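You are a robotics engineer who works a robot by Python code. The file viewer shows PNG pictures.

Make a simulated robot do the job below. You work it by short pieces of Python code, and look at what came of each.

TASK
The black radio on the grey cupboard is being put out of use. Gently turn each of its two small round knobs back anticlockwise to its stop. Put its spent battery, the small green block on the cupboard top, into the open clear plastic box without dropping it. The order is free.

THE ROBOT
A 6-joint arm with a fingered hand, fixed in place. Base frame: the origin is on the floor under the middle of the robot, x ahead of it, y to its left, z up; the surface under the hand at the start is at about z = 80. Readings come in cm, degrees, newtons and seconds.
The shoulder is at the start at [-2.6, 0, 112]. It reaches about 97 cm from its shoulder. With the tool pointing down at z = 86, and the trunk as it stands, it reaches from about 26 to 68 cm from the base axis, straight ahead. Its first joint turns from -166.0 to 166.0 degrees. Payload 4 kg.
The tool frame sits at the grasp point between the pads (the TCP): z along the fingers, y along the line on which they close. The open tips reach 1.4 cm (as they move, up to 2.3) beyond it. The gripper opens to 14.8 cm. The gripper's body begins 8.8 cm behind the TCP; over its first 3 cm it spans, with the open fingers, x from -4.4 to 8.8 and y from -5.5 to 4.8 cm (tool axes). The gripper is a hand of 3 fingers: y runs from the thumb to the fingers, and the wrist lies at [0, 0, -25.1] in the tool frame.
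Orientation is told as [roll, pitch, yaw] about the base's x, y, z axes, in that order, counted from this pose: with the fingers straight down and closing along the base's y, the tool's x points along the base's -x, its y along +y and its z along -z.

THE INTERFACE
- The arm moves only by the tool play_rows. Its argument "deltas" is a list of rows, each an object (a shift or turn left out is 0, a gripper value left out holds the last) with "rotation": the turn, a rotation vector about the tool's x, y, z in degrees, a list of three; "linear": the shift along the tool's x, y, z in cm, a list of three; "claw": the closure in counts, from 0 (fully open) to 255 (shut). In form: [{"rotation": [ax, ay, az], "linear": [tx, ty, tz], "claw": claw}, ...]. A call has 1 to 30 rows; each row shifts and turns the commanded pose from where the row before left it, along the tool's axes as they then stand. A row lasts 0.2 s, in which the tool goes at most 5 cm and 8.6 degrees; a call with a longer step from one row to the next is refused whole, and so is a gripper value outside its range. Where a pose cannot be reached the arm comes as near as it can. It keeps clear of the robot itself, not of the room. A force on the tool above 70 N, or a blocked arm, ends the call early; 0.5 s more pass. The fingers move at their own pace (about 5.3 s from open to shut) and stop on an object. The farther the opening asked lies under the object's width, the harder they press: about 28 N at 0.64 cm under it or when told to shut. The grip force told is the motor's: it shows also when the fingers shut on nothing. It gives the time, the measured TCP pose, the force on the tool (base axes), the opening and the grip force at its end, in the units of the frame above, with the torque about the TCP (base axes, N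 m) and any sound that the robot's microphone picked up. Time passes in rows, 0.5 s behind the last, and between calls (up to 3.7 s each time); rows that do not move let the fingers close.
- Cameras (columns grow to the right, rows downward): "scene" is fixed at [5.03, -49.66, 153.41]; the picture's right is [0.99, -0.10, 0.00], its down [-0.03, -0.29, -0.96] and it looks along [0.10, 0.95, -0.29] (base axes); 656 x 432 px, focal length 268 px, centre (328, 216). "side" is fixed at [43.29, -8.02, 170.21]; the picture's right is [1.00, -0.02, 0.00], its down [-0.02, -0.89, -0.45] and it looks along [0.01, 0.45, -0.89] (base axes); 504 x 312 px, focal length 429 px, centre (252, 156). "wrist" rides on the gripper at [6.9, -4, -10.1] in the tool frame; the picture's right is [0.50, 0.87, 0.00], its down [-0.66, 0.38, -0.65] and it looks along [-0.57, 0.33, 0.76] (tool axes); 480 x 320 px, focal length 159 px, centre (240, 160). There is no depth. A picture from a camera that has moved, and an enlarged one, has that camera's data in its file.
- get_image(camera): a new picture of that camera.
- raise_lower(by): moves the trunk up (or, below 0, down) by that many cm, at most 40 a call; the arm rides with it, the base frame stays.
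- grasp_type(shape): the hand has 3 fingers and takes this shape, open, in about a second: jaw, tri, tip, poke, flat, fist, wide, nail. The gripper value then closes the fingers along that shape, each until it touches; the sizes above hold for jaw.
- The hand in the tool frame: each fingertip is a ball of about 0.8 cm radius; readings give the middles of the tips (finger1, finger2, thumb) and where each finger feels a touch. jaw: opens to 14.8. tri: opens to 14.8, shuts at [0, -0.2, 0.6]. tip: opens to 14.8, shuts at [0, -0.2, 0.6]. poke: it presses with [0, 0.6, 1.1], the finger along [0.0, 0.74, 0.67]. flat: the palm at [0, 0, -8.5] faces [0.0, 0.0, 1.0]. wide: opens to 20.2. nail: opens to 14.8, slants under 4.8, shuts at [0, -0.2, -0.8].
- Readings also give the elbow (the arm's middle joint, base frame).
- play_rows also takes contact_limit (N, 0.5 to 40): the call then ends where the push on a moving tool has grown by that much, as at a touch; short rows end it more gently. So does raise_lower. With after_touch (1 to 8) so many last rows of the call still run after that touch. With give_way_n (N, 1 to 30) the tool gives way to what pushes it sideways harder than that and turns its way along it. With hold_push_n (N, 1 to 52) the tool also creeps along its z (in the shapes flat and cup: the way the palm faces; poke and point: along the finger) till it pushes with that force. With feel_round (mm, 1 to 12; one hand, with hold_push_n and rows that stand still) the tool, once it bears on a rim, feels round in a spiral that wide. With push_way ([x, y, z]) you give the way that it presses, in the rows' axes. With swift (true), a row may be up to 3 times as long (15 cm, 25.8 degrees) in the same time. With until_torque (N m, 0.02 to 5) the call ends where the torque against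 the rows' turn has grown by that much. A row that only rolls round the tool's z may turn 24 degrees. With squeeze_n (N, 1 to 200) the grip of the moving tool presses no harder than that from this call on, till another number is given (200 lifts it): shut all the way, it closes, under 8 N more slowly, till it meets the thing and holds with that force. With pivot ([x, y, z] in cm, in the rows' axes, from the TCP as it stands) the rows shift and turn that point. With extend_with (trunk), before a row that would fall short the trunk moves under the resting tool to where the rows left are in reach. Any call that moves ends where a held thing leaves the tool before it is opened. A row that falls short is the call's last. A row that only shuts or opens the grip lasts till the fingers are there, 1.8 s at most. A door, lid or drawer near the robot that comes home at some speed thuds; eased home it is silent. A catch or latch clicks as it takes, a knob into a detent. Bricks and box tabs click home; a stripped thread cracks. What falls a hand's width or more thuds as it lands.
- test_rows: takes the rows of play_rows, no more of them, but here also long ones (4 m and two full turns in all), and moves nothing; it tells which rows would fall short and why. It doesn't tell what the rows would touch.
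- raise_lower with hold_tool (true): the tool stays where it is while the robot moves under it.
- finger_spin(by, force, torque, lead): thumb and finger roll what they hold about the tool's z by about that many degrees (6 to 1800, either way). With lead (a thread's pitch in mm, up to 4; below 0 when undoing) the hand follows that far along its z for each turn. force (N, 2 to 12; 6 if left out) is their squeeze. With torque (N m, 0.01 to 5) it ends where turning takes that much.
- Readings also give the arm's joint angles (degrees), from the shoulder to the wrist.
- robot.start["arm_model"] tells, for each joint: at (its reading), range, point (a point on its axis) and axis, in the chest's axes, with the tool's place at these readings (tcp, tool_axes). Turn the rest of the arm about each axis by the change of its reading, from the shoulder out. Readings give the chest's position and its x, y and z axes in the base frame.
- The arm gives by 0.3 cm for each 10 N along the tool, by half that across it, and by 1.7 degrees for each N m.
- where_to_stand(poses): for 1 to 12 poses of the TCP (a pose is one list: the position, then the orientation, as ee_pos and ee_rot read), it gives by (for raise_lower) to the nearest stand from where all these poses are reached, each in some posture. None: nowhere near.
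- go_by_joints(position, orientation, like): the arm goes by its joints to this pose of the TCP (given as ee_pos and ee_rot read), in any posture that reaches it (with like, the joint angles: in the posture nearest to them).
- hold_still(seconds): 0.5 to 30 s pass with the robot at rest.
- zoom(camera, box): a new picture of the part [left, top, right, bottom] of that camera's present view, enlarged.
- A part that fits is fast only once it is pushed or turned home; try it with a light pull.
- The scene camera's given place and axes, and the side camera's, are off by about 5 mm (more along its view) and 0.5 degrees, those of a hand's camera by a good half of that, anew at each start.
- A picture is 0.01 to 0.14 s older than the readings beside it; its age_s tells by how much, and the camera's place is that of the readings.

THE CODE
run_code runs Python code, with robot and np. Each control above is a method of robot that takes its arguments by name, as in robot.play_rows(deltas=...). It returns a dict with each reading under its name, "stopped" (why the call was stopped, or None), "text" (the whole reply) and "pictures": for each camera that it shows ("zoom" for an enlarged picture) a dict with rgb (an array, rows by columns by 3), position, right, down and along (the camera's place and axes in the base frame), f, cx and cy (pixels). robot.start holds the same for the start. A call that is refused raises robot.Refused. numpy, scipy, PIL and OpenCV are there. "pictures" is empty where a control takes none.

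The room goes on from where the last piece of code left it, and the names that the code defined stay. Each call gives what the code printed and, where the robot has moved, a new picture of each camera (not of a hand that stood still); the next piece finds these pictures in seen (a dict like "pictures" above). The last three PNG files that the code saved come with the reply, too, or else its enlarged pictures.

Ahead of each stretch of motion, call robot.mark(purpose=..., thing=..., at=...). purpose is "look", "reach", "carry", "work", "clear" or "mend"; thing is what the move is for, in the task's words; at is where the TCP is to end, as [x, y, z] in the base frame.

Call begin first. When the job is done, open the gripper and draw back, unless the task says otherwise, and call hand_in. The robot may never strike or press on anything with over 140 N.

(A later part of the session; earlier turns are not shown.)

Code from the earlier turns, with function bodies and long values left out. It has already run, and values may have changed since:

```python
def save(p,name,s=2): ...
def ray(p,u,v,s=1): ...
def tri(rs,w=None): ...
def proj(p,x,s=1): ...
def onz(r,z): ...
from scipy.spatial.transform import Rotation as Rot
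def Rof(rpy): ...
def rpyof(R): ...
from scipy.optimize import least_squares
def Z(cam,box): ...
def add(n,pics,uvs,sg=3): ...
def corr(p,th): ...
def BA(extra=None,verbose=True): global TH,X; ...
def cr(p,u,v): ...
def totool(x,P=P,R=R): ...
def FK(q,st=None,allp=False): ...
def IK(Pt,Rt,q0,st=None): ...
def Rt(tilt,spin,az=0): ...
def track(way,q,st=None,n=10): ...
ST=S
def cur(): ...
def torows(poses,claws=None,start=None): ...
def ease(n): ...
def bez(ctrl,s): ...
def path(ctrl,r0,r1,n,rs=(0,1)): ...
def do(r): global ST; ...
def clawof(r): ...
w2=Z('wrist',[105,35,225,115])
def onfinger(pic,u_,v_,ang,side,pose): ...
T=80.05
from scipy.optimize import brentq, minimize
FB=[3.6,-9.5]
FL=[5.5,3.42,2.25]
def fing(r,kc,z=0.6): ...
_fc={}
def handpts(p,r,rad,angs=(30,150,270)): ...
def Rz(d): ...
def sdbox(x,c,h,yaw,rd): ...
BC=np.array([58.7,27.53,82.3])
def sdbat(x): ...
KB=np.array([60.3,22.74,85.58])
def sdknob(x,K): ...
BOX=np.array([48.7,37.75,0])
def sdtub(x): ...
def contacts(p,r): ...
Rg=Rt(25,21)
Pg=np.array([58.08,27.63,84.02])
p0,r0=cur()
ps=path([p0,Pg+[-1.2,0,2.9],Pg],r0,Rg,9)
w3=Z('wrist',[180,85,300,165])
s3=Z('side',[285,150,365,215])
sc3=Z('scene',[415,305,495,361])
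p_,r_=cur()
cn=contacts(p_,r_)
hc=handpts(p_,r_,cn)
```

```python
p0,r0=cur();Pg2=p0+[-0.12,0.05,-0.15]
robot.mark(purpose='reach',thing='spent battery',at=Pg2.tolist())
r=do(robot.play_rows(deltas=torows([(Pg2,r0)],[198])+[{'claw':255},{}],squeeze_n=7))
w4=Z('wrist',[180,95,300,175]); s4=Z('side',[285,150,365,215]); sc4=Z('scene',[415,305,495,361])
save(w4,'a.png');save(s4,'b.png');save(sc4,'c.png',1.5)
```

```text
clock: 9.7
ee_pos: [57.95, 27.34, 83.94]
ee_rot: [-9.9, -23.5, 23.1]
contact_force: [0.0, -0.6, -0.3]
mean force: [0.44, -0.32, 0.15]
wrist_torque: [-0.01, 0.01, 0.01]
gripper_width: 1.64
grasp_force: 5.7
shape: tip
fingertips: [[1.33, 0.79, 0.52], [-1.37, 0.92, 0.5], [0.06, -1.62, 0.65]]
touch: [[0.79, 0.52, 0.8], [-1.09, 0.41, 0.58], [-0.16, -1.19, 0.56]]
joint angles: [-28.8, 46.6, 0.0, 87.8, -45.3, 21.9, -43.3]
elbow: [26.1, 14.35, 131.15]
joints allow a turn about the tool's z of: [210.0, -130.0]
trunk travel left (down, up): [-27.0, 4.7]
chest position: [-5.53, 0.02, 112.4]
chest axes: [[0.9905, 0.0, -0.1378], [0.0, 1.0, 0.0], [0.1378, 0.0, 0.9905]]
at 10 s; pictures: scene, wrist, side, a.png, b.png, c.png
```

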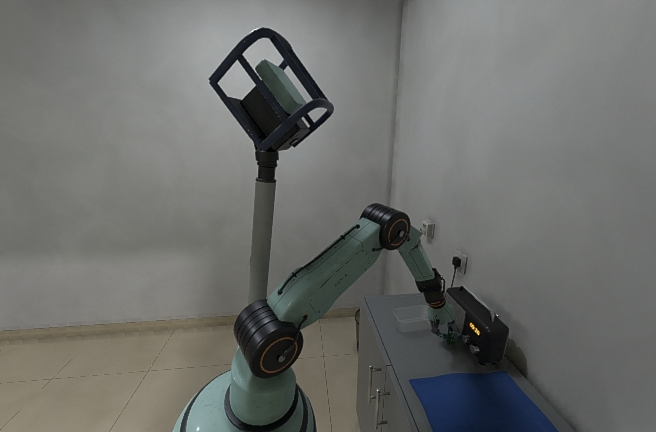

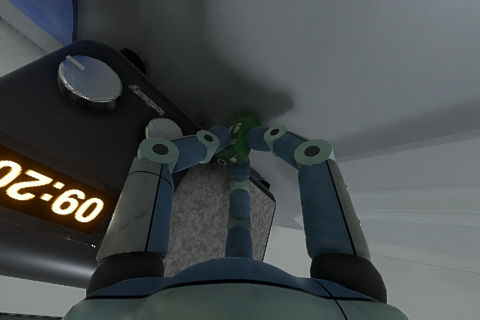

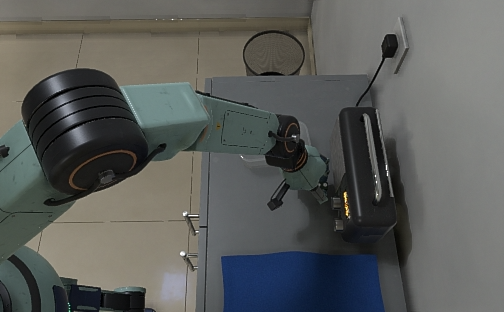

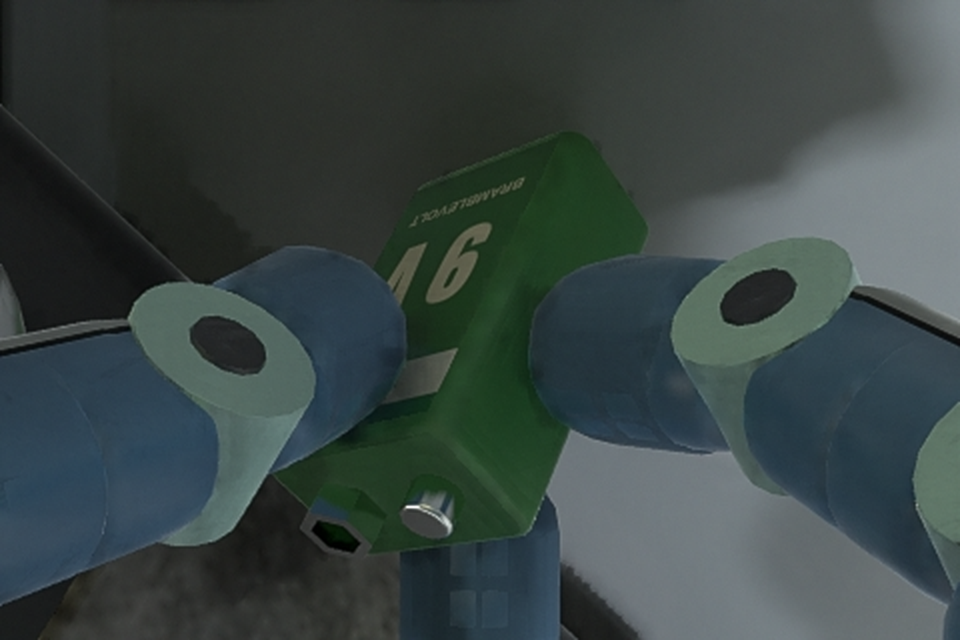

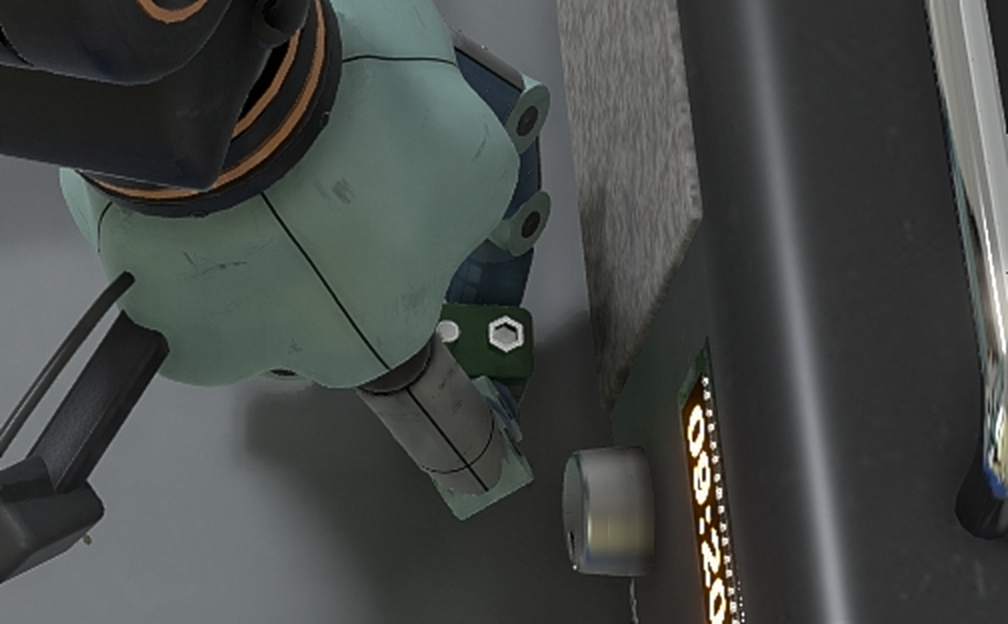

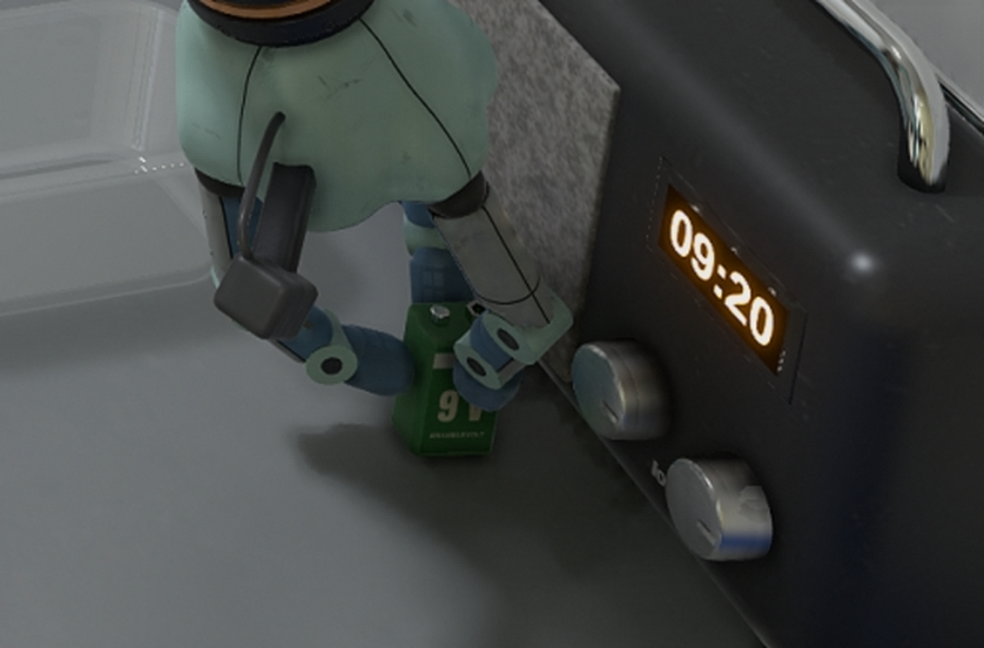

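```python
p0,r0=cur();Pgr,Rgr=p0.copy(),r0.copy()
ho=handpts(p0,r0,2.1)
res=[]
for yaw in (-12,-8,-5,-2,0,4):
    best=max(((sdtub((ho[:,:3]-p0)@Rz(yaw).T+BOX+Rz(5.3)@[dx,dy,84.15])-ho[:,3]).min().round(2),dx,round(dy,2),yaw) for dx in (1.5,) for dy in np.arange(-1.5,1.5,.05))
    print(best);res.append(best)
_,dx,dy,yaw=max(res)
Pp=BOX+Rz(5.3)@[dx,dy,84.15];Rp=Rz(yaw)@r0;print(Pp)
Pab=Pp+[0,0,4.0]
ps=path([p0,p0+[-1.0,0,7],p0+[-5,2,11],Pp+[0,0,11.5],Pp+[0,0,7.5],Pab],r0,Rp,18,rs=(.2,.8))
ok=True
for p,r in ps:
    h=handpts(p,r,1.7);bb=np.array([p+r@r0.T@(np.array([58.65+i*1.3,27.25+j*.9,80.05])-p0) for i in(-1,1) for j in (-1,1)])
    m=[(sdtub(h[:,:3])-h[:,3]).min(),sdtub(bb).min(),(61.75-h[:,0]-h[:,3]).min(),(sdknob(h[:,:3],KB)-h[:,3]).min()];print(p.round(1),np.round(m,1));ok&=min(m)>0.6
if ok:
    robot.mark(purpose='carry',thing='spent battery',at=Pp.round(2).tolist())
    r=do(robot.play_rows(deltas=torows(ps)))
    w5=Z('wrist',[180,95,300,175]); s5=Z('side',[225,100,335,180]); sc5=Z('scene',[380,285,460,341])
    save(w5,'a.png');save(s5,'b.png');save(sc5,'c.png',1.5)
```

```text
(np.float64(0.19), 1.5, np.float64(0.1), -12)
(np.float64(0.36), 1.5, np.float64(0.3), -8)
(np.float64(0.31), 1.5, np.float64(0.25), -5)
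(np.float64(0.26), 1.5, np.float64(0.2), -2)
(np.float64(0.21), 1.5, np.float64(0.15), 0)
(np.float64(0.18), 1.5, np.float64(0.1), 4)
[50.16587587 38.18727329 84.15      ]
[57.9 27.3 84.2] [4.1 6.6 1.4 1.1]
[57.8 27.4 85. ] [4.2 6.5 1.5 1.3]
[57.5 27.4 86.1] [4.4 6.2 1.8 1.8]
[57.  27.7 87.6] [4.5 5.6 2.2 2.6]
[56.3 28.2 89.2] [4.6 4.9 2.9 4. ]
[55.4 29.  90.8] [4.9 4.  3.8 5.9]
[54.4 30.2 92.1] [5.1 3.5 4.8 8. ]
[53.3 31.7 93. ] [ 5.4  3.5  5.8 10. ]
[52.3 33.4 93.5] [ 5.7  3.8  6.8 11.8]
[51.5 35.  93.4] [ 5.8  3.8  7.5 13.3]
[50.9 36.3 93. ] [ 5.8  3.5  8.1 14.4]
[50.5 37.2 92.1] [ 5.6  3.2  8.4 15. ]
[50.3 37.8 91.2] [ 4.7  3.   8.6 15.2]
[50.2 38.1 90.2] [ 3.7  2.9  8.7 15.2]
[50.2 38.2 89.3] [ 3.   2.9  8.7 15. ]
[50.2 38.2 88.7] [ 2.5  2.8  8.8 14.8]
[50.2 38.2 88.3] [ 2.2  2.8  8.8 14.7]
[50.2 38.2 88.1] [ 2.1  2.7  8.8 14.7]
clock: 13.6
ee_pos: [50.26, 38.53, 88.22]
ee_rot: [-9.7, -23.4, 15.1]
contact_force: [-1.4, 0.4, -0.8]
wrist_torque: [-0.01, 0.0, -0.03]
gripper_width: 1.71
grasp_force: 7.1
shape: tip
fingertips: [[1.3, 0.68, 0.42], [-1.35, 0.79, 0.56], [0.06, -1.62, 0.65]]
touch: [[0.75, 0.48, 0.88], [-1.1, 0.24, 0.61], [-0.18, -1.24, 0.57]]
joint angles: [-43.6, 44.5, 0.0, 85.4, -45.2, 36.1, -25.2]
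elbow: [21.21, 19.75, 132.8]
joints allow a turn about the tool's z of: [190.0, -140.0]
trunk travel left (down, up): [-27.0, 4.7]
chest position: [-5.52, 0.03, 112.41]
chest axes: [[0.9905, 0.0, -0.1378], [0.0, 1.0, -0.0001], [0.1378, 0.0001, 0.9905]]
at 14 s; pictures: scene, wrist, side, a.png, b.png, c.png
```

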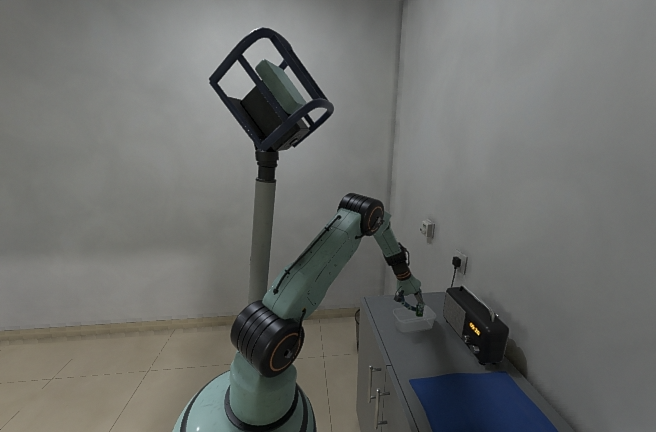

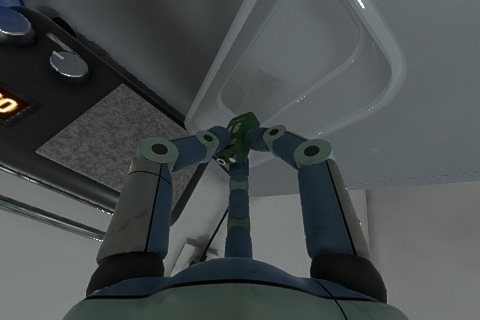

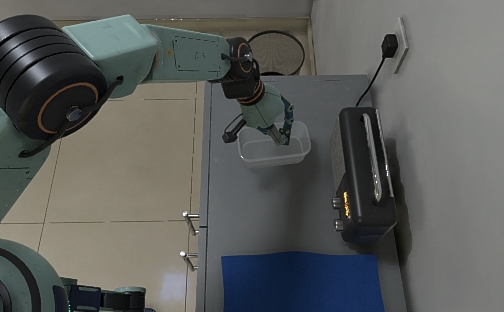

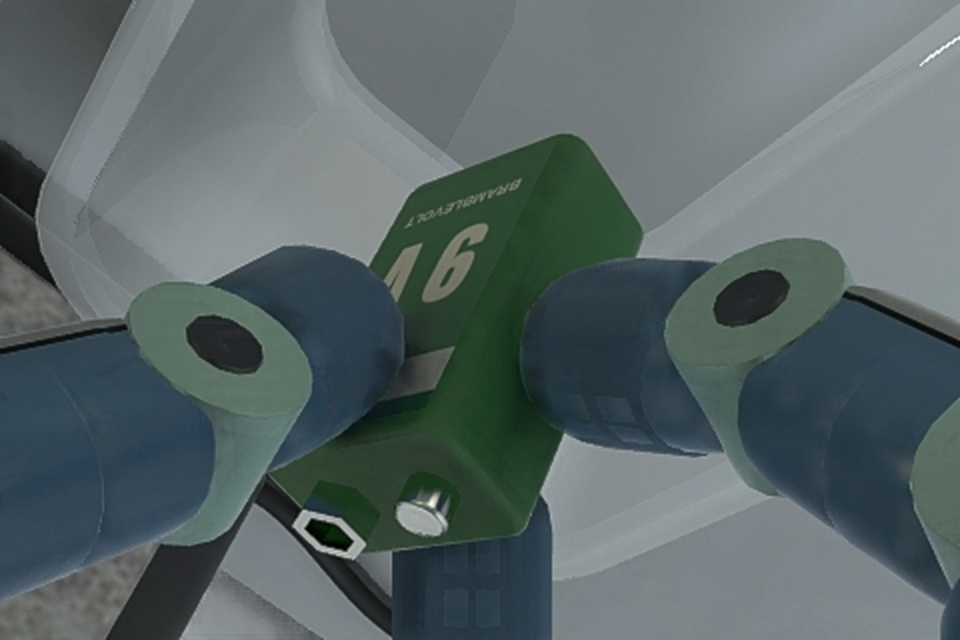

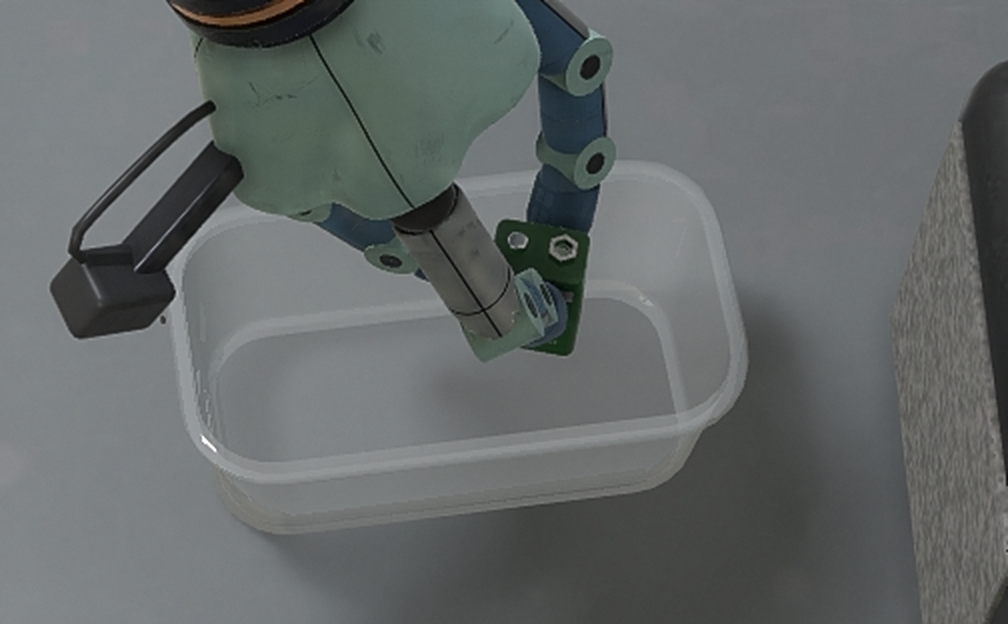

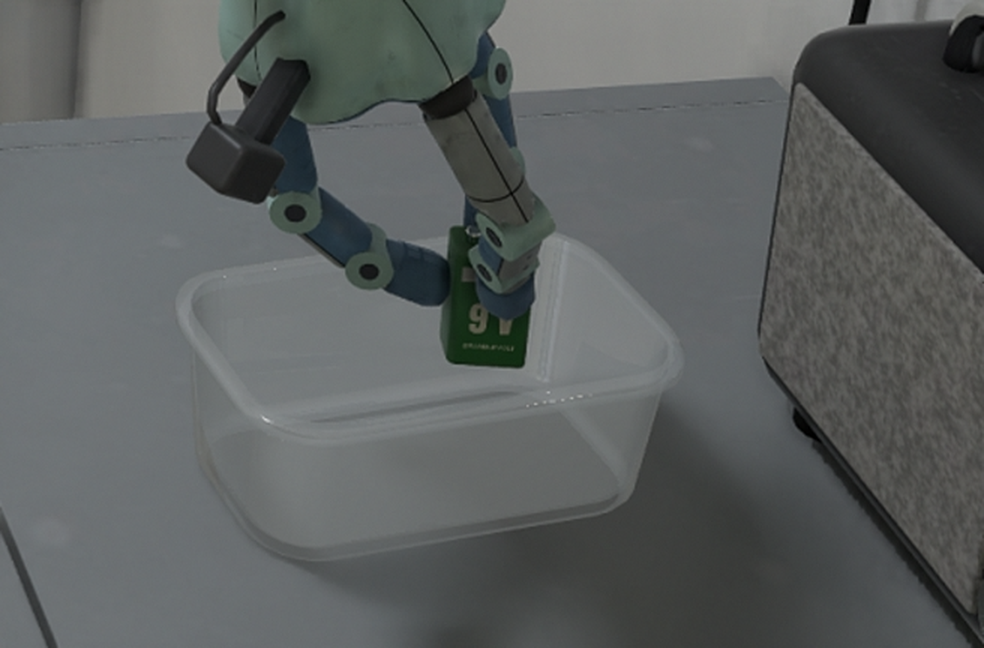

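```python
print(FK(ST['joint angles'],ST)[0])
CP=np.array([50.22,38.43,88.16]);CR=Rp.copy()
zs=[87.75,87.25,86.75,86.25,85.75,85.3,84.95,84.7,84.5,84.35,84.22,84.1,83.98,83.86,83.74]
ps=[(np.array([50.2,38.43-0.23*min(1,(i+1)/4),z]),CR) for i,z in enumerate(zs)]
robot.mark(purpose='carry',thing='spent battery',at=[50.2,38.2,84.1])
r=do(robot.play_rows(deltas=torows(ps,start=(CP,CR)),contact_limit=2.5))
print(FK(ST['joint angles'],ST)[0])
w6=Z('wrist',[180,95,300,175]); s6=Z('side',[225,100,335,180]); sc6=Z('scene',[380,285,460,341])
save(w6,'a.png');save(s6,'b.png');save(sc6,'c.png',1.5)
```

```text
[50.27595135 38.48354089 88.30747093]
clock: 16.6
ee_pos: [50.25, 38.17, 84.32]
ee_rot: [-9.7, -23.5, 15.3]
contact_force: [0.9, -0.2, 0.2]
wrist_torque: [-0.01, -0.03, -0.02]
gripper_width: 1.69
grasp_force: 6.9
shape: tip
fingertips: [[1.3, 0.68, 0.42], [-1.35, 0.79, 0.56], [0.06, -1.62, 0.65]]
touch: [[0.84, 0.43, 0.85], [-1.18, 0.34, 0.61], [-0.17, -1.24, 0.57]]
joint angles: [-43.0, 48.4, 0.0, 85.3, -49.2, 33.2, -20.9]
elbow: [22.47, 20.58, 130.93]
joints allow a turn about the tool's z of: [190.0, -150.0]
trunk travel left (down, up): [-27.0, 4.7]
chest position: [-5.54, 0.01, 112.4]
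chest axes: [[0.9905, 0.0, -0.1377], [0.0, 1.0, 0.0001], [0.1377, -0.0001, 0.9905]]
stopped in row 13: the force on the tool changed by as much as was asked; the commanded pose now lies on the row's line, as far along as the tool got
[50.29800488 38.17639022 84.3669788 ]
at 17 s; pictures: scene, wrist, side, a.png, b.png, c.png
```

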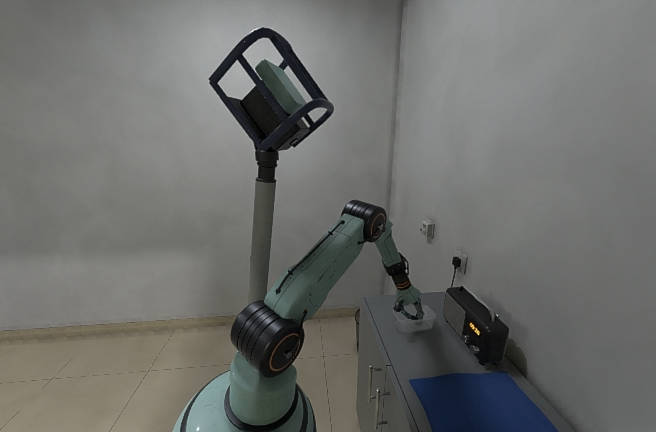

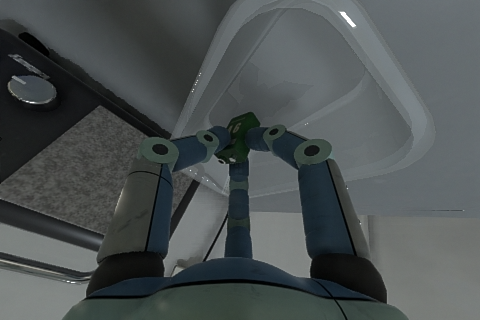

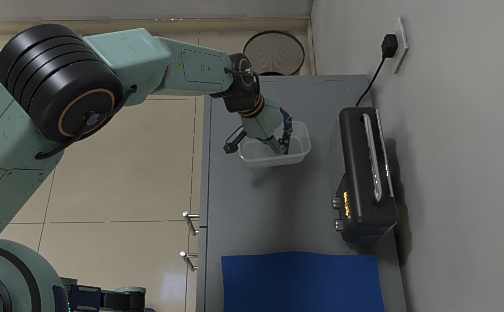

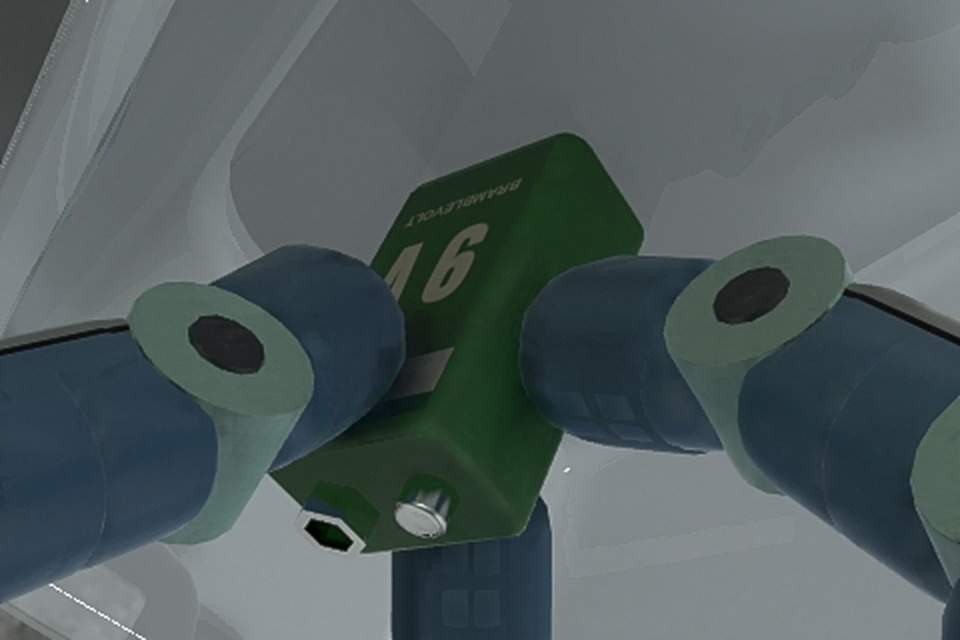

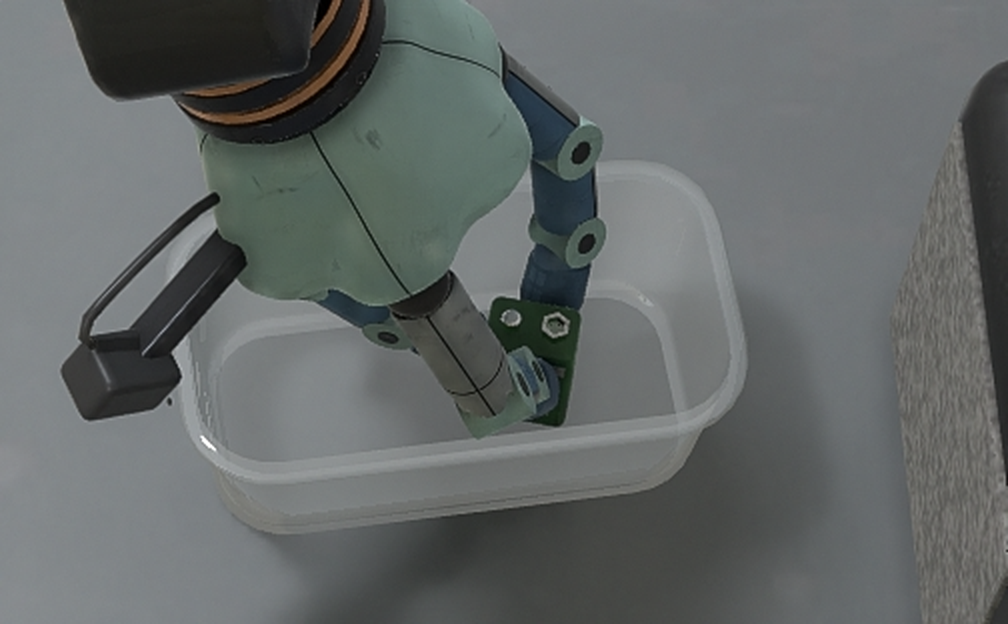

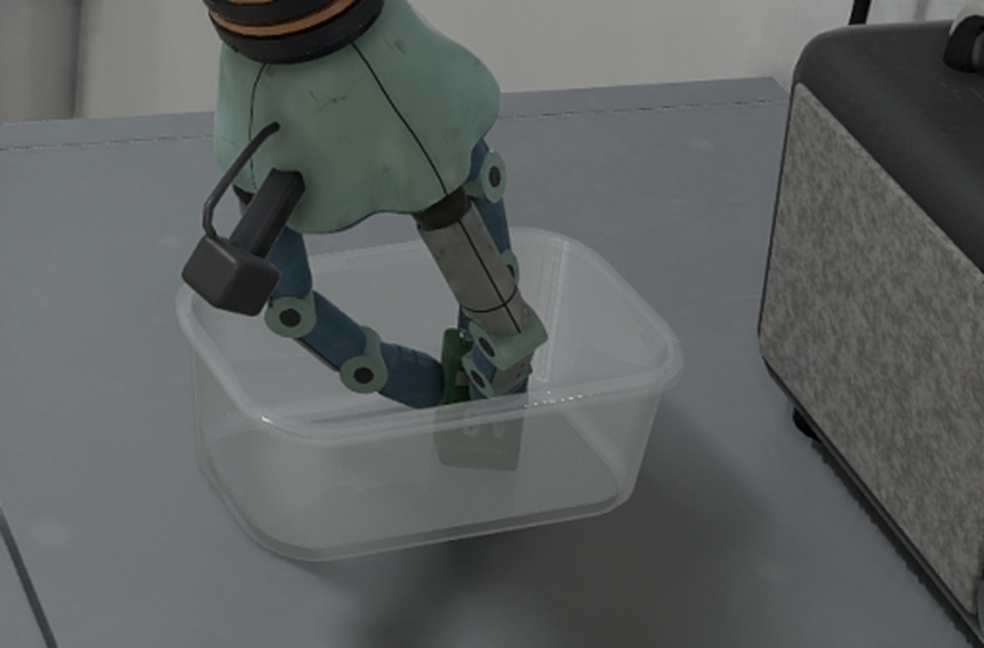

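```python
CP=np.array([50.23,38.19,84.28])
robot.mark(purpose='clear',thing='spent battery',at=[49.4,38.0,90.5])
r=do(robot.play_rows(deltas=[{'claw':205}]))
w7=Z('wrist',[180,95,300,175]); s7=Z('side',[225,100,335,180])
save(w7,'a.png');save(s7,'b.png')
RB=Rt(86,76);PBpre=np.array([56.8,22.74,85.85])
ps=path([CP,CP+[-0.6,0,6.5],CP+[-2,0,11],[49.5,28,96],[50,22.74,88],PBpre],CR,RB,30,rs=(.2,.97))
def bodypts(p,r):
    L=[[6.9,-4,-10.1,2.0],[0,0,-11,5.0],[0,0,-18,4.5],[0,0,-25.1,5.3]]
    return np.array([list(p+r@np.array(l[:3]))+[l[3]] for l in L])
BCn=np.array([50.95,38.0,82.6])
q=ST['joint angles']
for p,r in ps:
    h=handpts(p,r,2.2);bd=bodypts(p,r);q,e=IK(p,r,q,ST);al=np.vstack([h[:,:4],bd])
    print(p.round(1),np.round([(sdtub(al[:,:3])-al[:,3]).min(),(al[:,2]-al[:,3]).min()-T,(61.75-al[:,0]-al[:,3]).min()],1),q.round())
rows=torows(ps,[None]*14+[190]*16,start=(CP,CR));print(max(np.linalg.norm(x['rotation']) for x in rows));print(robot.test_rows(deltas=rows)['text'])
```

```text
clock: 17.9
ee_pos: [50.25, 38.18, 84.3]
ee_rot: [-9.7, -23.5, 15.3]
contact_force: [-0.3, 0.8, 0.0]
mean force: [0.12, 0.0, 0.39]
wrist_torque: [-0.01, -0.03, 0.01]
gripper_width: 2.85
grasp_force: 0.0
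shape: tip
fingertips: [[1.93, 1.17, 0.59], [-2.03, 1.1, 0.57], [-0.01, -2.38, 0.57]]
joint angles: [-43.0, 48.4, 0.0, 85.3, -49.3, 33.2, -20.9]
elbow: [22.47, 20.58, 130.93]
joints allow a turn about the tool's z of: [190.0, -150.0]
trunk travel left (down, up): [-27.0, 4.7]
chest position: [-5.53, 0.02, 112.4]
chest axes: [[0.9905, 0.0, -0.1377], [0.0, 1.0, 0.0], [0.1377, 0.0, 0.9905]]
[50.2 38.2 84.4] [0.3 2.  8.4] [-43.  48.   0.  85. -49.  34. -21.]
[50.2 38.2 84.6] [0.4 2.3 8.4] [-43.  48.   0.  85. -49.  34. -21.]
[50.2 38.2 85.1] [0.6 2.7 8.5] [-43.  48.   0.  86. -49.  34. -21.]
[50.1 38.2 85.6] [1.  3.3 8.5] [-43.  47.   0.  86. -48.  34. -22.]
[50.  38.2 86.4] [1.3 4.  8.6] [-43.  46.   0.  86. -48.  35. -22.]
[49.9 38.1 87.2] [1.5 4.9 8.7] [-44.  45.   0.  86. -47.  35. -23.]
[49.8 38.  88.1] [2.  5.8 8.8] [-44.  44.   0.  87. -46.  36. -24.]
[49.6 37.8 89. ] [2.7 6.7 9. ] [-44.  43.   0.  88. -46.  36. -24.]
[49.5 37.5 90. ] [3.5 7.6 9.1] [-44.  42.   0.  88. -46.  37. -25.]
[49.4 37.1 90.8] [4.4 8.4 9.5] [-45.  40.   0.  91. -53.  38. -21.]
[49.3 36.4 91.6] [4.4 9.1 9.8] [-46.  40.   0.  93. -60.  39. -17.]
[49.3 35.6 92.3] [ 4.4  9.6 10.1] [-47.  39.   0.  96. -68.  41. -13.]
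[49.3 34.6 92.7] [ 4.4 10.  10.3] [-47.  38.   0.  99. -75.  42.  -9.]
[49.3 33.4 93. ] [ 4.3 10.  10.3] [-48.  38.   0. 102. -83.  44.  -4.]
[49.5 32.1 93. ] [ 4.3  9.9 10.2] [-48.  38.   0. 106. -91.  47.  -0.]
[49.7 30.7 92.8] [ 4.5  9.5 10.1] [-47.  38.   0. 109. -99.  50.   4.]
[49.9 29.4 92.4] [5.1 8.9 9.9] [ -46.   40.    0.  112. -107.   54.    8.]
[50.3 28.  91.8] [5.8 8.2 9.5] [ -45.   41.    0.  114. -114.   58.   11.]
[50.8 26.8 91.1] [5.3 7.4 9.1] [ -44.   44.    0.  116. -120.   63.   13.]
[51.3 25.7 90.3] [4.8 6.5 8.6] [ -42.   46.    0.  117. -125.   67.   15.]
[51.9 24.8 89.4] [4.1 5.4 8. ] [ -41.   49.    0.  117. -130.   72.   15.]
[52.6 24.1 88.6] [3.7 4.5 7.4] [ -39.   52.    0.  117. -134.   76.   15.]
[53.3 23.6 87.9] [3.6 3.6 6.7] [ -37.   55.    0.  116. -138.   80.   15.]
[54.1 23.2 87.3] [3.8 2.9 6. ] [ -35.   57.    0.  115. -141.   83.   13.]
[54.8 23.  86.8] [4.1 2.4 5.3] [ -34.   59.    0.  113. -144.   85.   12.]
[55.4 22.8 86.4] [4.4 2.  4.7] [ -33.   61.    0.  112. -147.   87.   11.]
[56.  22.8 86.1] [4.6 1.7 4.2] [ -32.   62.    0.  111. -148.   87.   10.]
[56.4 22.7 86. ] [4.7 1.5 3.8] [ -32.   62.    0.  110. -148.   87.   10.]
[56.7 22.7 85.9] [4.7 1.4 3.5] [ -31.   62.    0.  110. -149.   87.   10.]
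[56.8 22.7 85.8] [4.8 1.4 3.4] [ -31.   62.    0.  109. -149.   87.   10.]
5.662742549330669
every row is in reach
fingertips at the last pose, as now bent (base frame): [[57.3, 21.1, 84.2], [57.3, 24.9, 85.2], [57.5, 22.1, 88.0]]
at 18 s; pictures: scene, wrist, side, a.png, b.png
```

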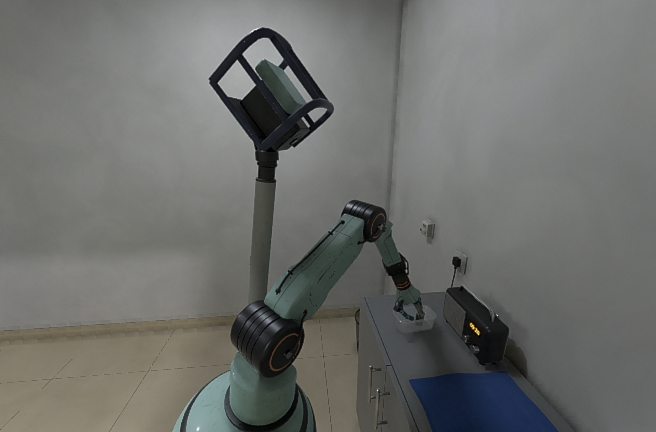

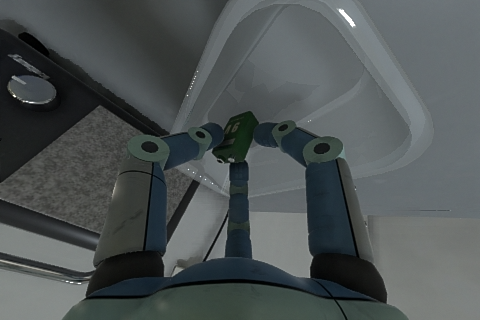

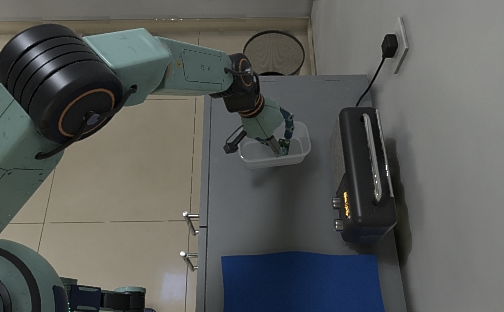

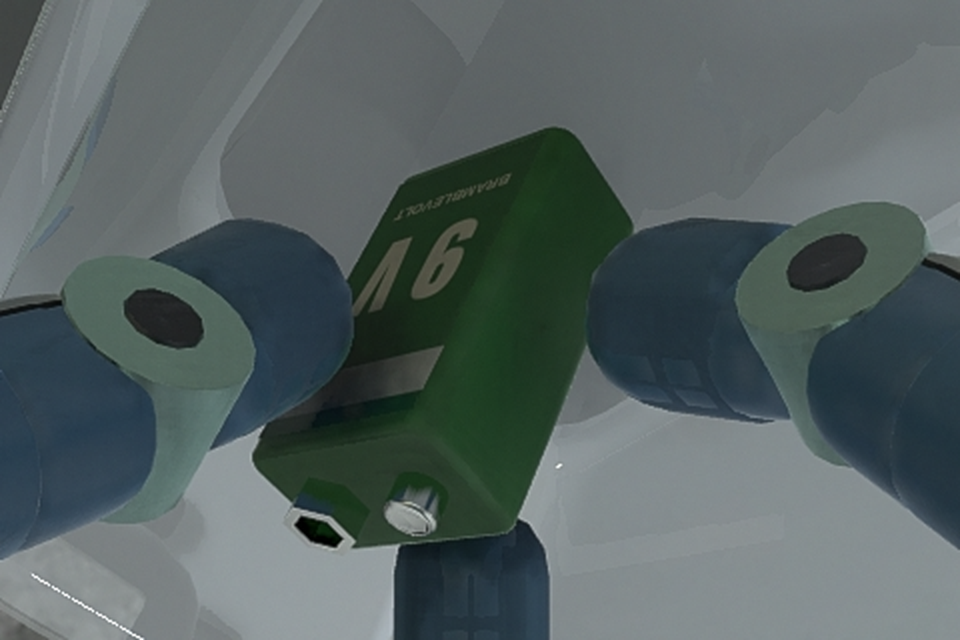

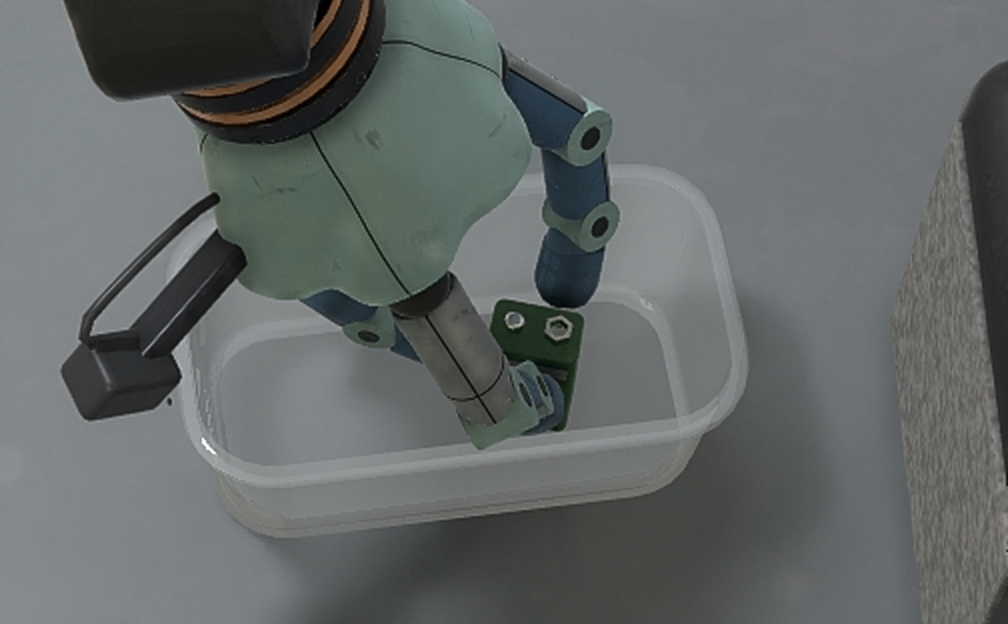

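```python
Pup=np.array([49.6,38.0,89.8])
ps=path([CP,CP+[-0.1,0.1,3],Pup],CR,CR,6)
r=robot.play_rows(deltas=torows(ps,start=(CP,CR)));ST=r;print(r['ee_pos'],r['contact_force'],r['stopped']);CP=Pup
ps=path([CP,[49,35.5,94],[49.5,27,94],[50.5,22.74,87.5],PBpre],CR,RB,20,rs=(0,.98))
mm=[]
for p,r in ps:
    al=np.vstack([handpts(p,r,2.6)[:,:4],bodypts(p,r)]);mm.append([(sdtub(al[:,:3])-al[:,3]).min(),(al[:,2]-al[:,3]).min()-T,(61.75-al[:,0]-al[:,3]).min()])
print(np.min(mm,0))
if np.min(mm)>0.9 and not ST['stopped']:
    robot.mark(purpose='reach',thing='left knob of the radio',at=[60.15,22.74,85.62])
    r=do(robot.play_rows(deltas=torows(ps,[None]*8+[190]*12,start=(CP,CR))));CP,CR=PBpre.copy(),RB
    w8=Z('wrist',[180,50,300,170]); s8=Z('side',[285,175,381,240]); sc8=Z('scene',[420,315,500,371])
    save(w8,'a.png');save(s8,'b.png');save(sc8,'c.png',2)
    for n in ['A','B','Amark','Bmark','gBR']: print(n,proj(corr(w8,TH),X[n],2).round())
```

```text
[49.76, 37.96, 89.92] [-0.7, -0.5, 0.3] None
[3.09818875 1.21770066 3.37548211]
clock: 23.7
ee_pos: [56.93, 22.62, 85.74]
ee_rot: [-85.7, -14.2, 88.8]
contact_force: [0.0, -0.2, 0.4]
wrist_torque: [0.0, 0.01, -0.02]
gripper_width: 3.71
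grasp_force: 0.0
shape: tip
fingertips: [[2.33, 1.38, 0.62], [-2.25, 1.36, 0.6], [0.0, -2.63, 0.52]]
joint angles: [-31.2, 62.0, 0.0, 109.2, -148.7, 86.2, 9.7]
elbow: [28.84, 18.15, 121.66]
joints allow a turn about the tool's z of: [160.0, -180.0]
trunk travel left (down, up): [-27.0, 4.7]
chest position: [-5.53, 0.02, 112.41]
chest axes: [[0.9905, 0.0, -0.1378], [0.0, 1.0, 0.0], [0.1378, 0.0, 0.9905]]
A [555. 181.]
B [470. 443.]
Amark [580. 125.]
Bmark [488. 410.]
gBR [545. 555.]
at 24 s; pictures: scene, wrist, side, a.png, b.png, c.png
```

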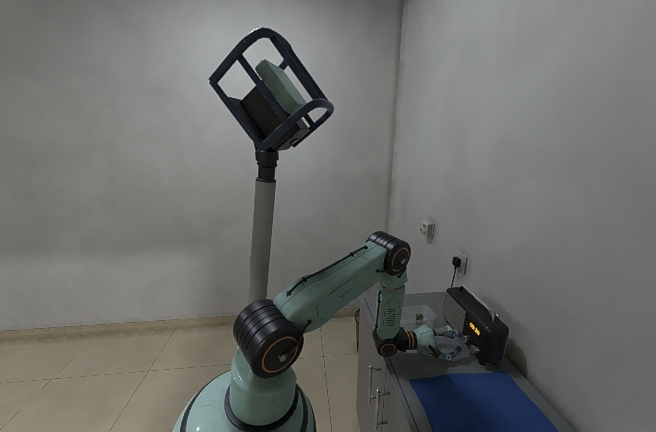

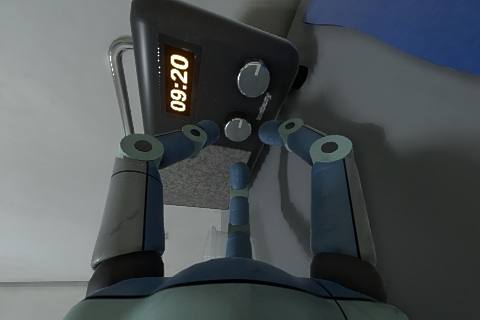

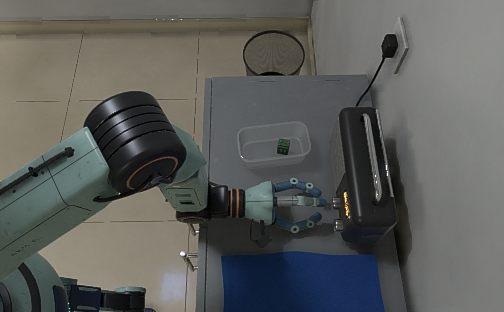

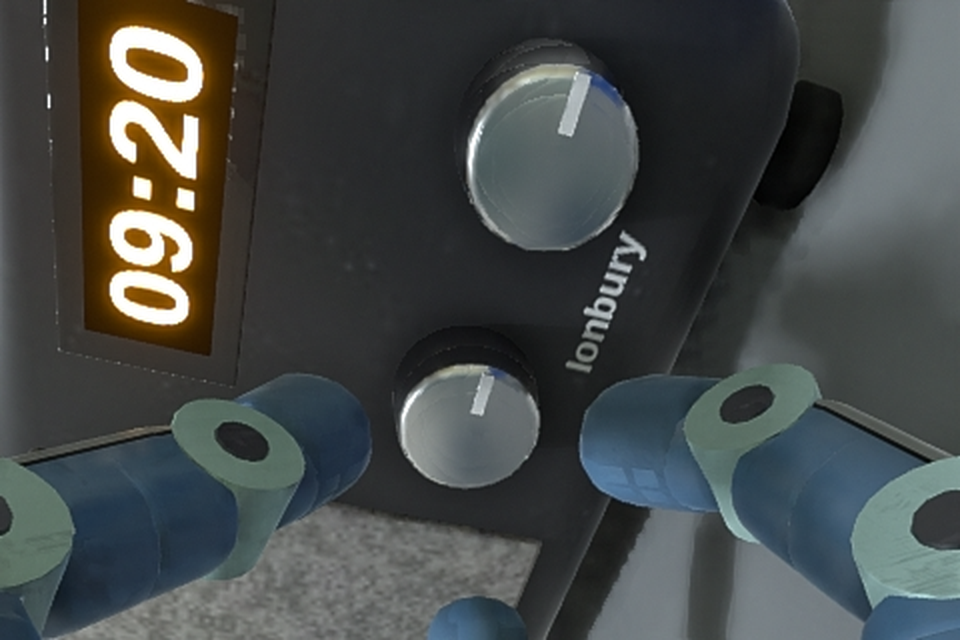

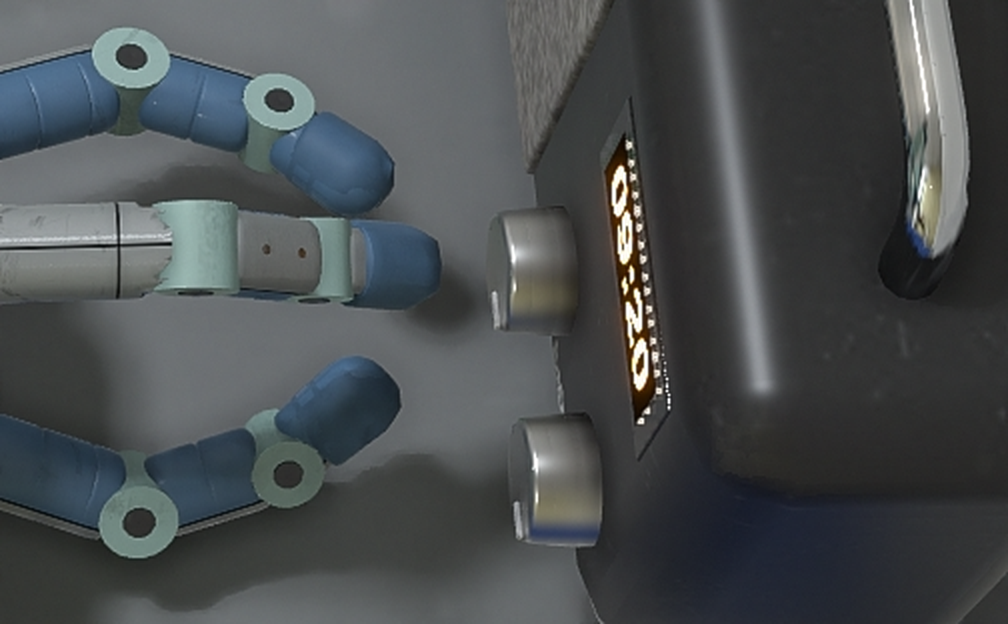

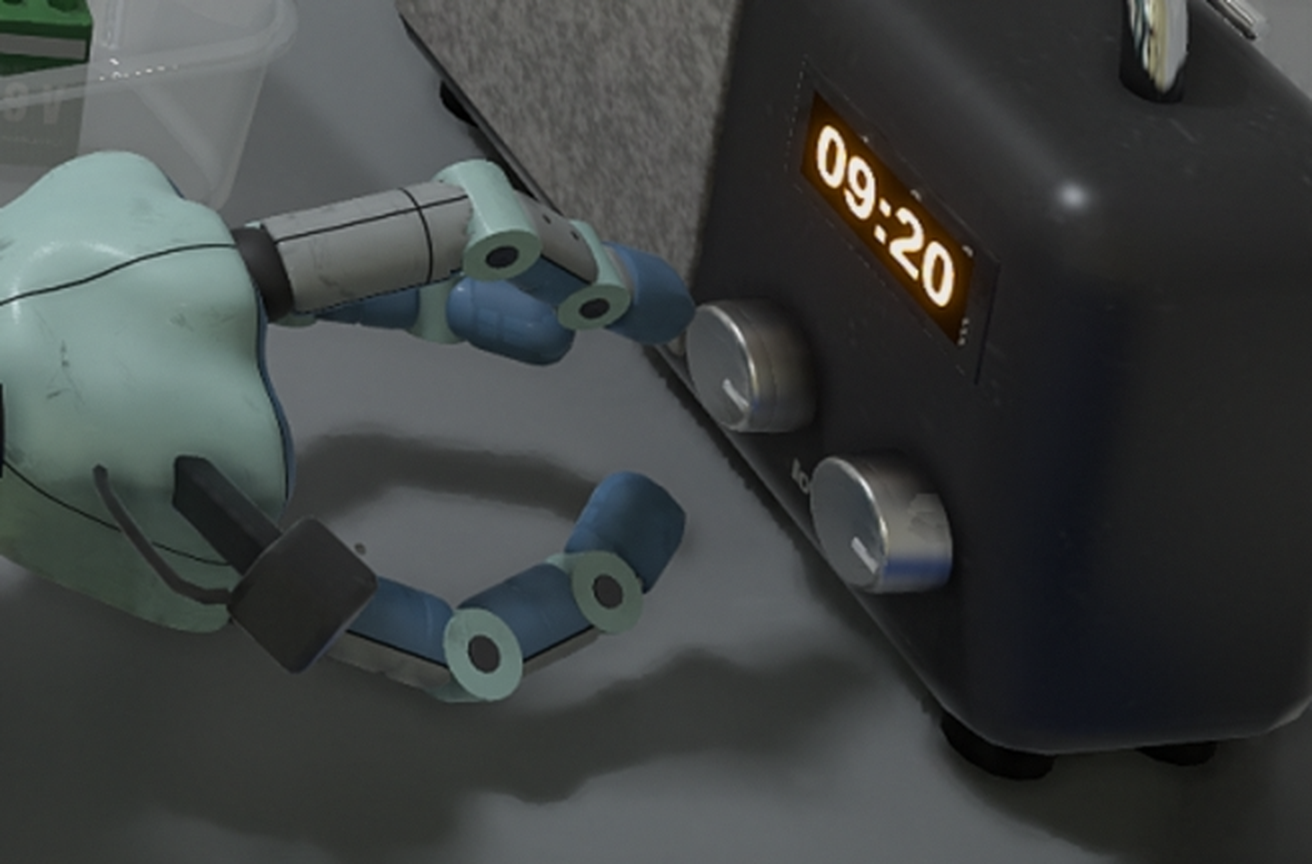

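```python
def fpt(ang,r,side,z):
    u=np.array([np.cos(np.radians(ang)),np.sin(np.radians(ang)),0]);v=np.cross([0,0,1],u);return u*r+v*side+[0,0,z]
po=cur()
f1d=onfinger(w8,747,404,30,-.93,po);thd=onfinger(w8,241,441,-90,.93,po);print(f1d,thd)
Lf1=fpt(30,f1d[0],-.93,f1d[1]);Lth=fpt(-90,thd[0],.93,thd[1])
x1,e1=tri([cr(s8,288,474),cr(sc8,607,591)]);x2,e2=tri([cr(s8,317,300),cr(sc8,594,308)])
print(x1,e1,x2,e2,'TCP from discs',x1-po[1]@Lf1,x2-po[1]@Lth)
def solvehand(pic,obs,extra):
    p_,r_=cur()
    def f(d):
        q=corr(pic,TH);q['position']=q['position']+d
        r=[(proj(q,X[n],2)-uv)/3 for n,uv in obs]
        r+=[(proj(corr(pc,TH),p_+d+r_@L,2)-uv)/3 for pc,L,uv in extra]
        return np.concatenate(r+[d/0.3])
    s=least_squares(f,np.zeros(3));return p_+s.x,s.fun.round(1)
print(solvehand(w8,[('Amark',(574,104)),('Bmark',(482,394)),('gBR',(543,541))],[(s8,Lf1,(288,474)),(sc8,Lf1,(607,591)),(s8,Lth,(317,300)),(sc8,Lth,(594,308))]))
def onx(r,x):
    o,d=r;return (o+d*(x-o[0])/d[0])
def circ(pic,uvs,x):
    q=np.array([onx(cr(pic,*uv),x)[1:] for uv in uvs]);s=least_squares(lambda c:np.linalg.norm(q-c[:2],axis=1)-c[2],[*q.mean(0),1.4]);return s.x.round(2)
print('B (reading frame)',circ(w8,[(398,424),(470,363),(540,424),(467,489),(418,470),(520,468),(420,380),(520,380)],60.42))
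print('A (reading frame)',circ(w8,[(466,162),(553,64),(638,155),(548,251),(488,222),(612,223),(492,92),(615,89)],60.42))
print('marks',[onx(cr(w8,*uv),60.25).round(2) for uv in [(487,374),(477,414),(583,73),(565,135)]])
print('side: knob base/face x',[onz(cr(s8,*uv),87.0) for uv in [(513,265),(579,262),(537,480),(602,476)]])
print('tips front',onz(cr(s8,441,265),88.3),onz(cr(s8,401,400),83.9),onz(cr(s8,394,172),85.1))
```

```text
(np.float64(4.35), np.float64(-0.81)) (np.float64(3.82), np.float64(-1.22))
[55.67 18.99 83.39] [0.01, 0.01] [55.73 20.93 89.12] [0.01, 0.01] TCP from discs [56.65943121 22.75287278 85.6933268 ] [56.69886378 22.76857279 85.56659979]
(array([56.69172646, 22.78986524, 85.61596059]), array([-0.2,  0.5,  0.2, -0.1, -0.6,  0.3,  0.3, -0.1, -0. ,  0.5, -0.3,
       -0.7,  0. , -0.7, -0.8,  0.6, -0.4]))
B (reading frame) [22.53 85.66  1.31]
A (reading frame) [17.88 85.65  1.29]
marks [array([60.25, 21.31, 85.69]), array([60.25, 22.1 , 85.65]), array([60.25, 16.64, 85.66]), array([60.25, 17.43, 85.64])]
side: knob base/face x [array([60.31, 22.38, 87.  ]), array([61.73, 22.42, 87.  ]), array([60.31, 17.63, 87.  ]), array([61.67, 17.69, 87.  ])]
tips front [58.54 21.93 88.3 ] [58.19 20.45 83.9 ] [58.31 25.3  85.1 ]
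at 24 s; pictures: none, as the robot has not moved
```

```python
print('o',tri([cr(w2,607,383),cr(sc8,803,481)]),'text from side',onz(cr(s8,557,375),83.3))
o,d=cr(w8,582,353);print(tri([cr(w2,607,383),cr(sc8,803,481),(o+[-.24,.17,-.12],d)]))
print('disp frame corner',tri([cr(s8,631,97),cr(sc8,806,57)]),tri([cr(s8,638,459),cr(sc8,976,383)]))
x1=Z('scene',[365,315,455,375]);x2=Z('side',[165,165,275,245]);save(x1,'a.png',1.5);save(x2,'b.png')
print(FK(ST['joint angles'],ST,True))
```

```text
o (array([61.78, 21.44, 83.48]), [0.0, 0.0]) text from side [61.77 21.15 83.3 ]
(array([61.77, 21.45, 83.5 ]), [0.01, 0.02, 0.03])
disp frame corner (array([61.86, 23.75, 92.91]), [0.01, 0.01]) (array([61.8 , 17.11, 89.92]), [0.02, 0.02])
(array([56.96189467, 22.71642042, 85.8249406 ]), array([[-0.01966987, -0.07046856,  0.99735444],
       [-0.96915064,  0.24644596, -0.00169756],
       [-0.24567528, -0.96662964, -0.07315557]]), [array([-4.8666500e+00,  2.0000000e-02,  9.5405725e+01]), array([-2.558500e+00,  2.000000e-02,  1.119966e+02]), array([  6.56678687,   5.15944214, 116.04938402]), array([ 28.92063034,  18.07522116, 121.98051667]), array([ 32.11314338,  20.89223883, 111.08584987]), array([31.96684481, 22.75561324, 87.66039509]), array([38.94570174, 22.74359396, 87.14553181])], [array([-0.1378,  0.    , -0.9905]), array([-0.51313052,  0.85535906,  0.07138757]), array([0., 0., 0.]), array([-0.51313052,  0.85535906,  0.07138757]), array([-0.00652978,  0.07928096, -0.99687535]), array([-0.0074871 , -0.99679675, -0.07929627]), array([ 0.99735444, -0.00169756, -0.07315557])])
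at 24 s; pictures: a.png, b.png
```

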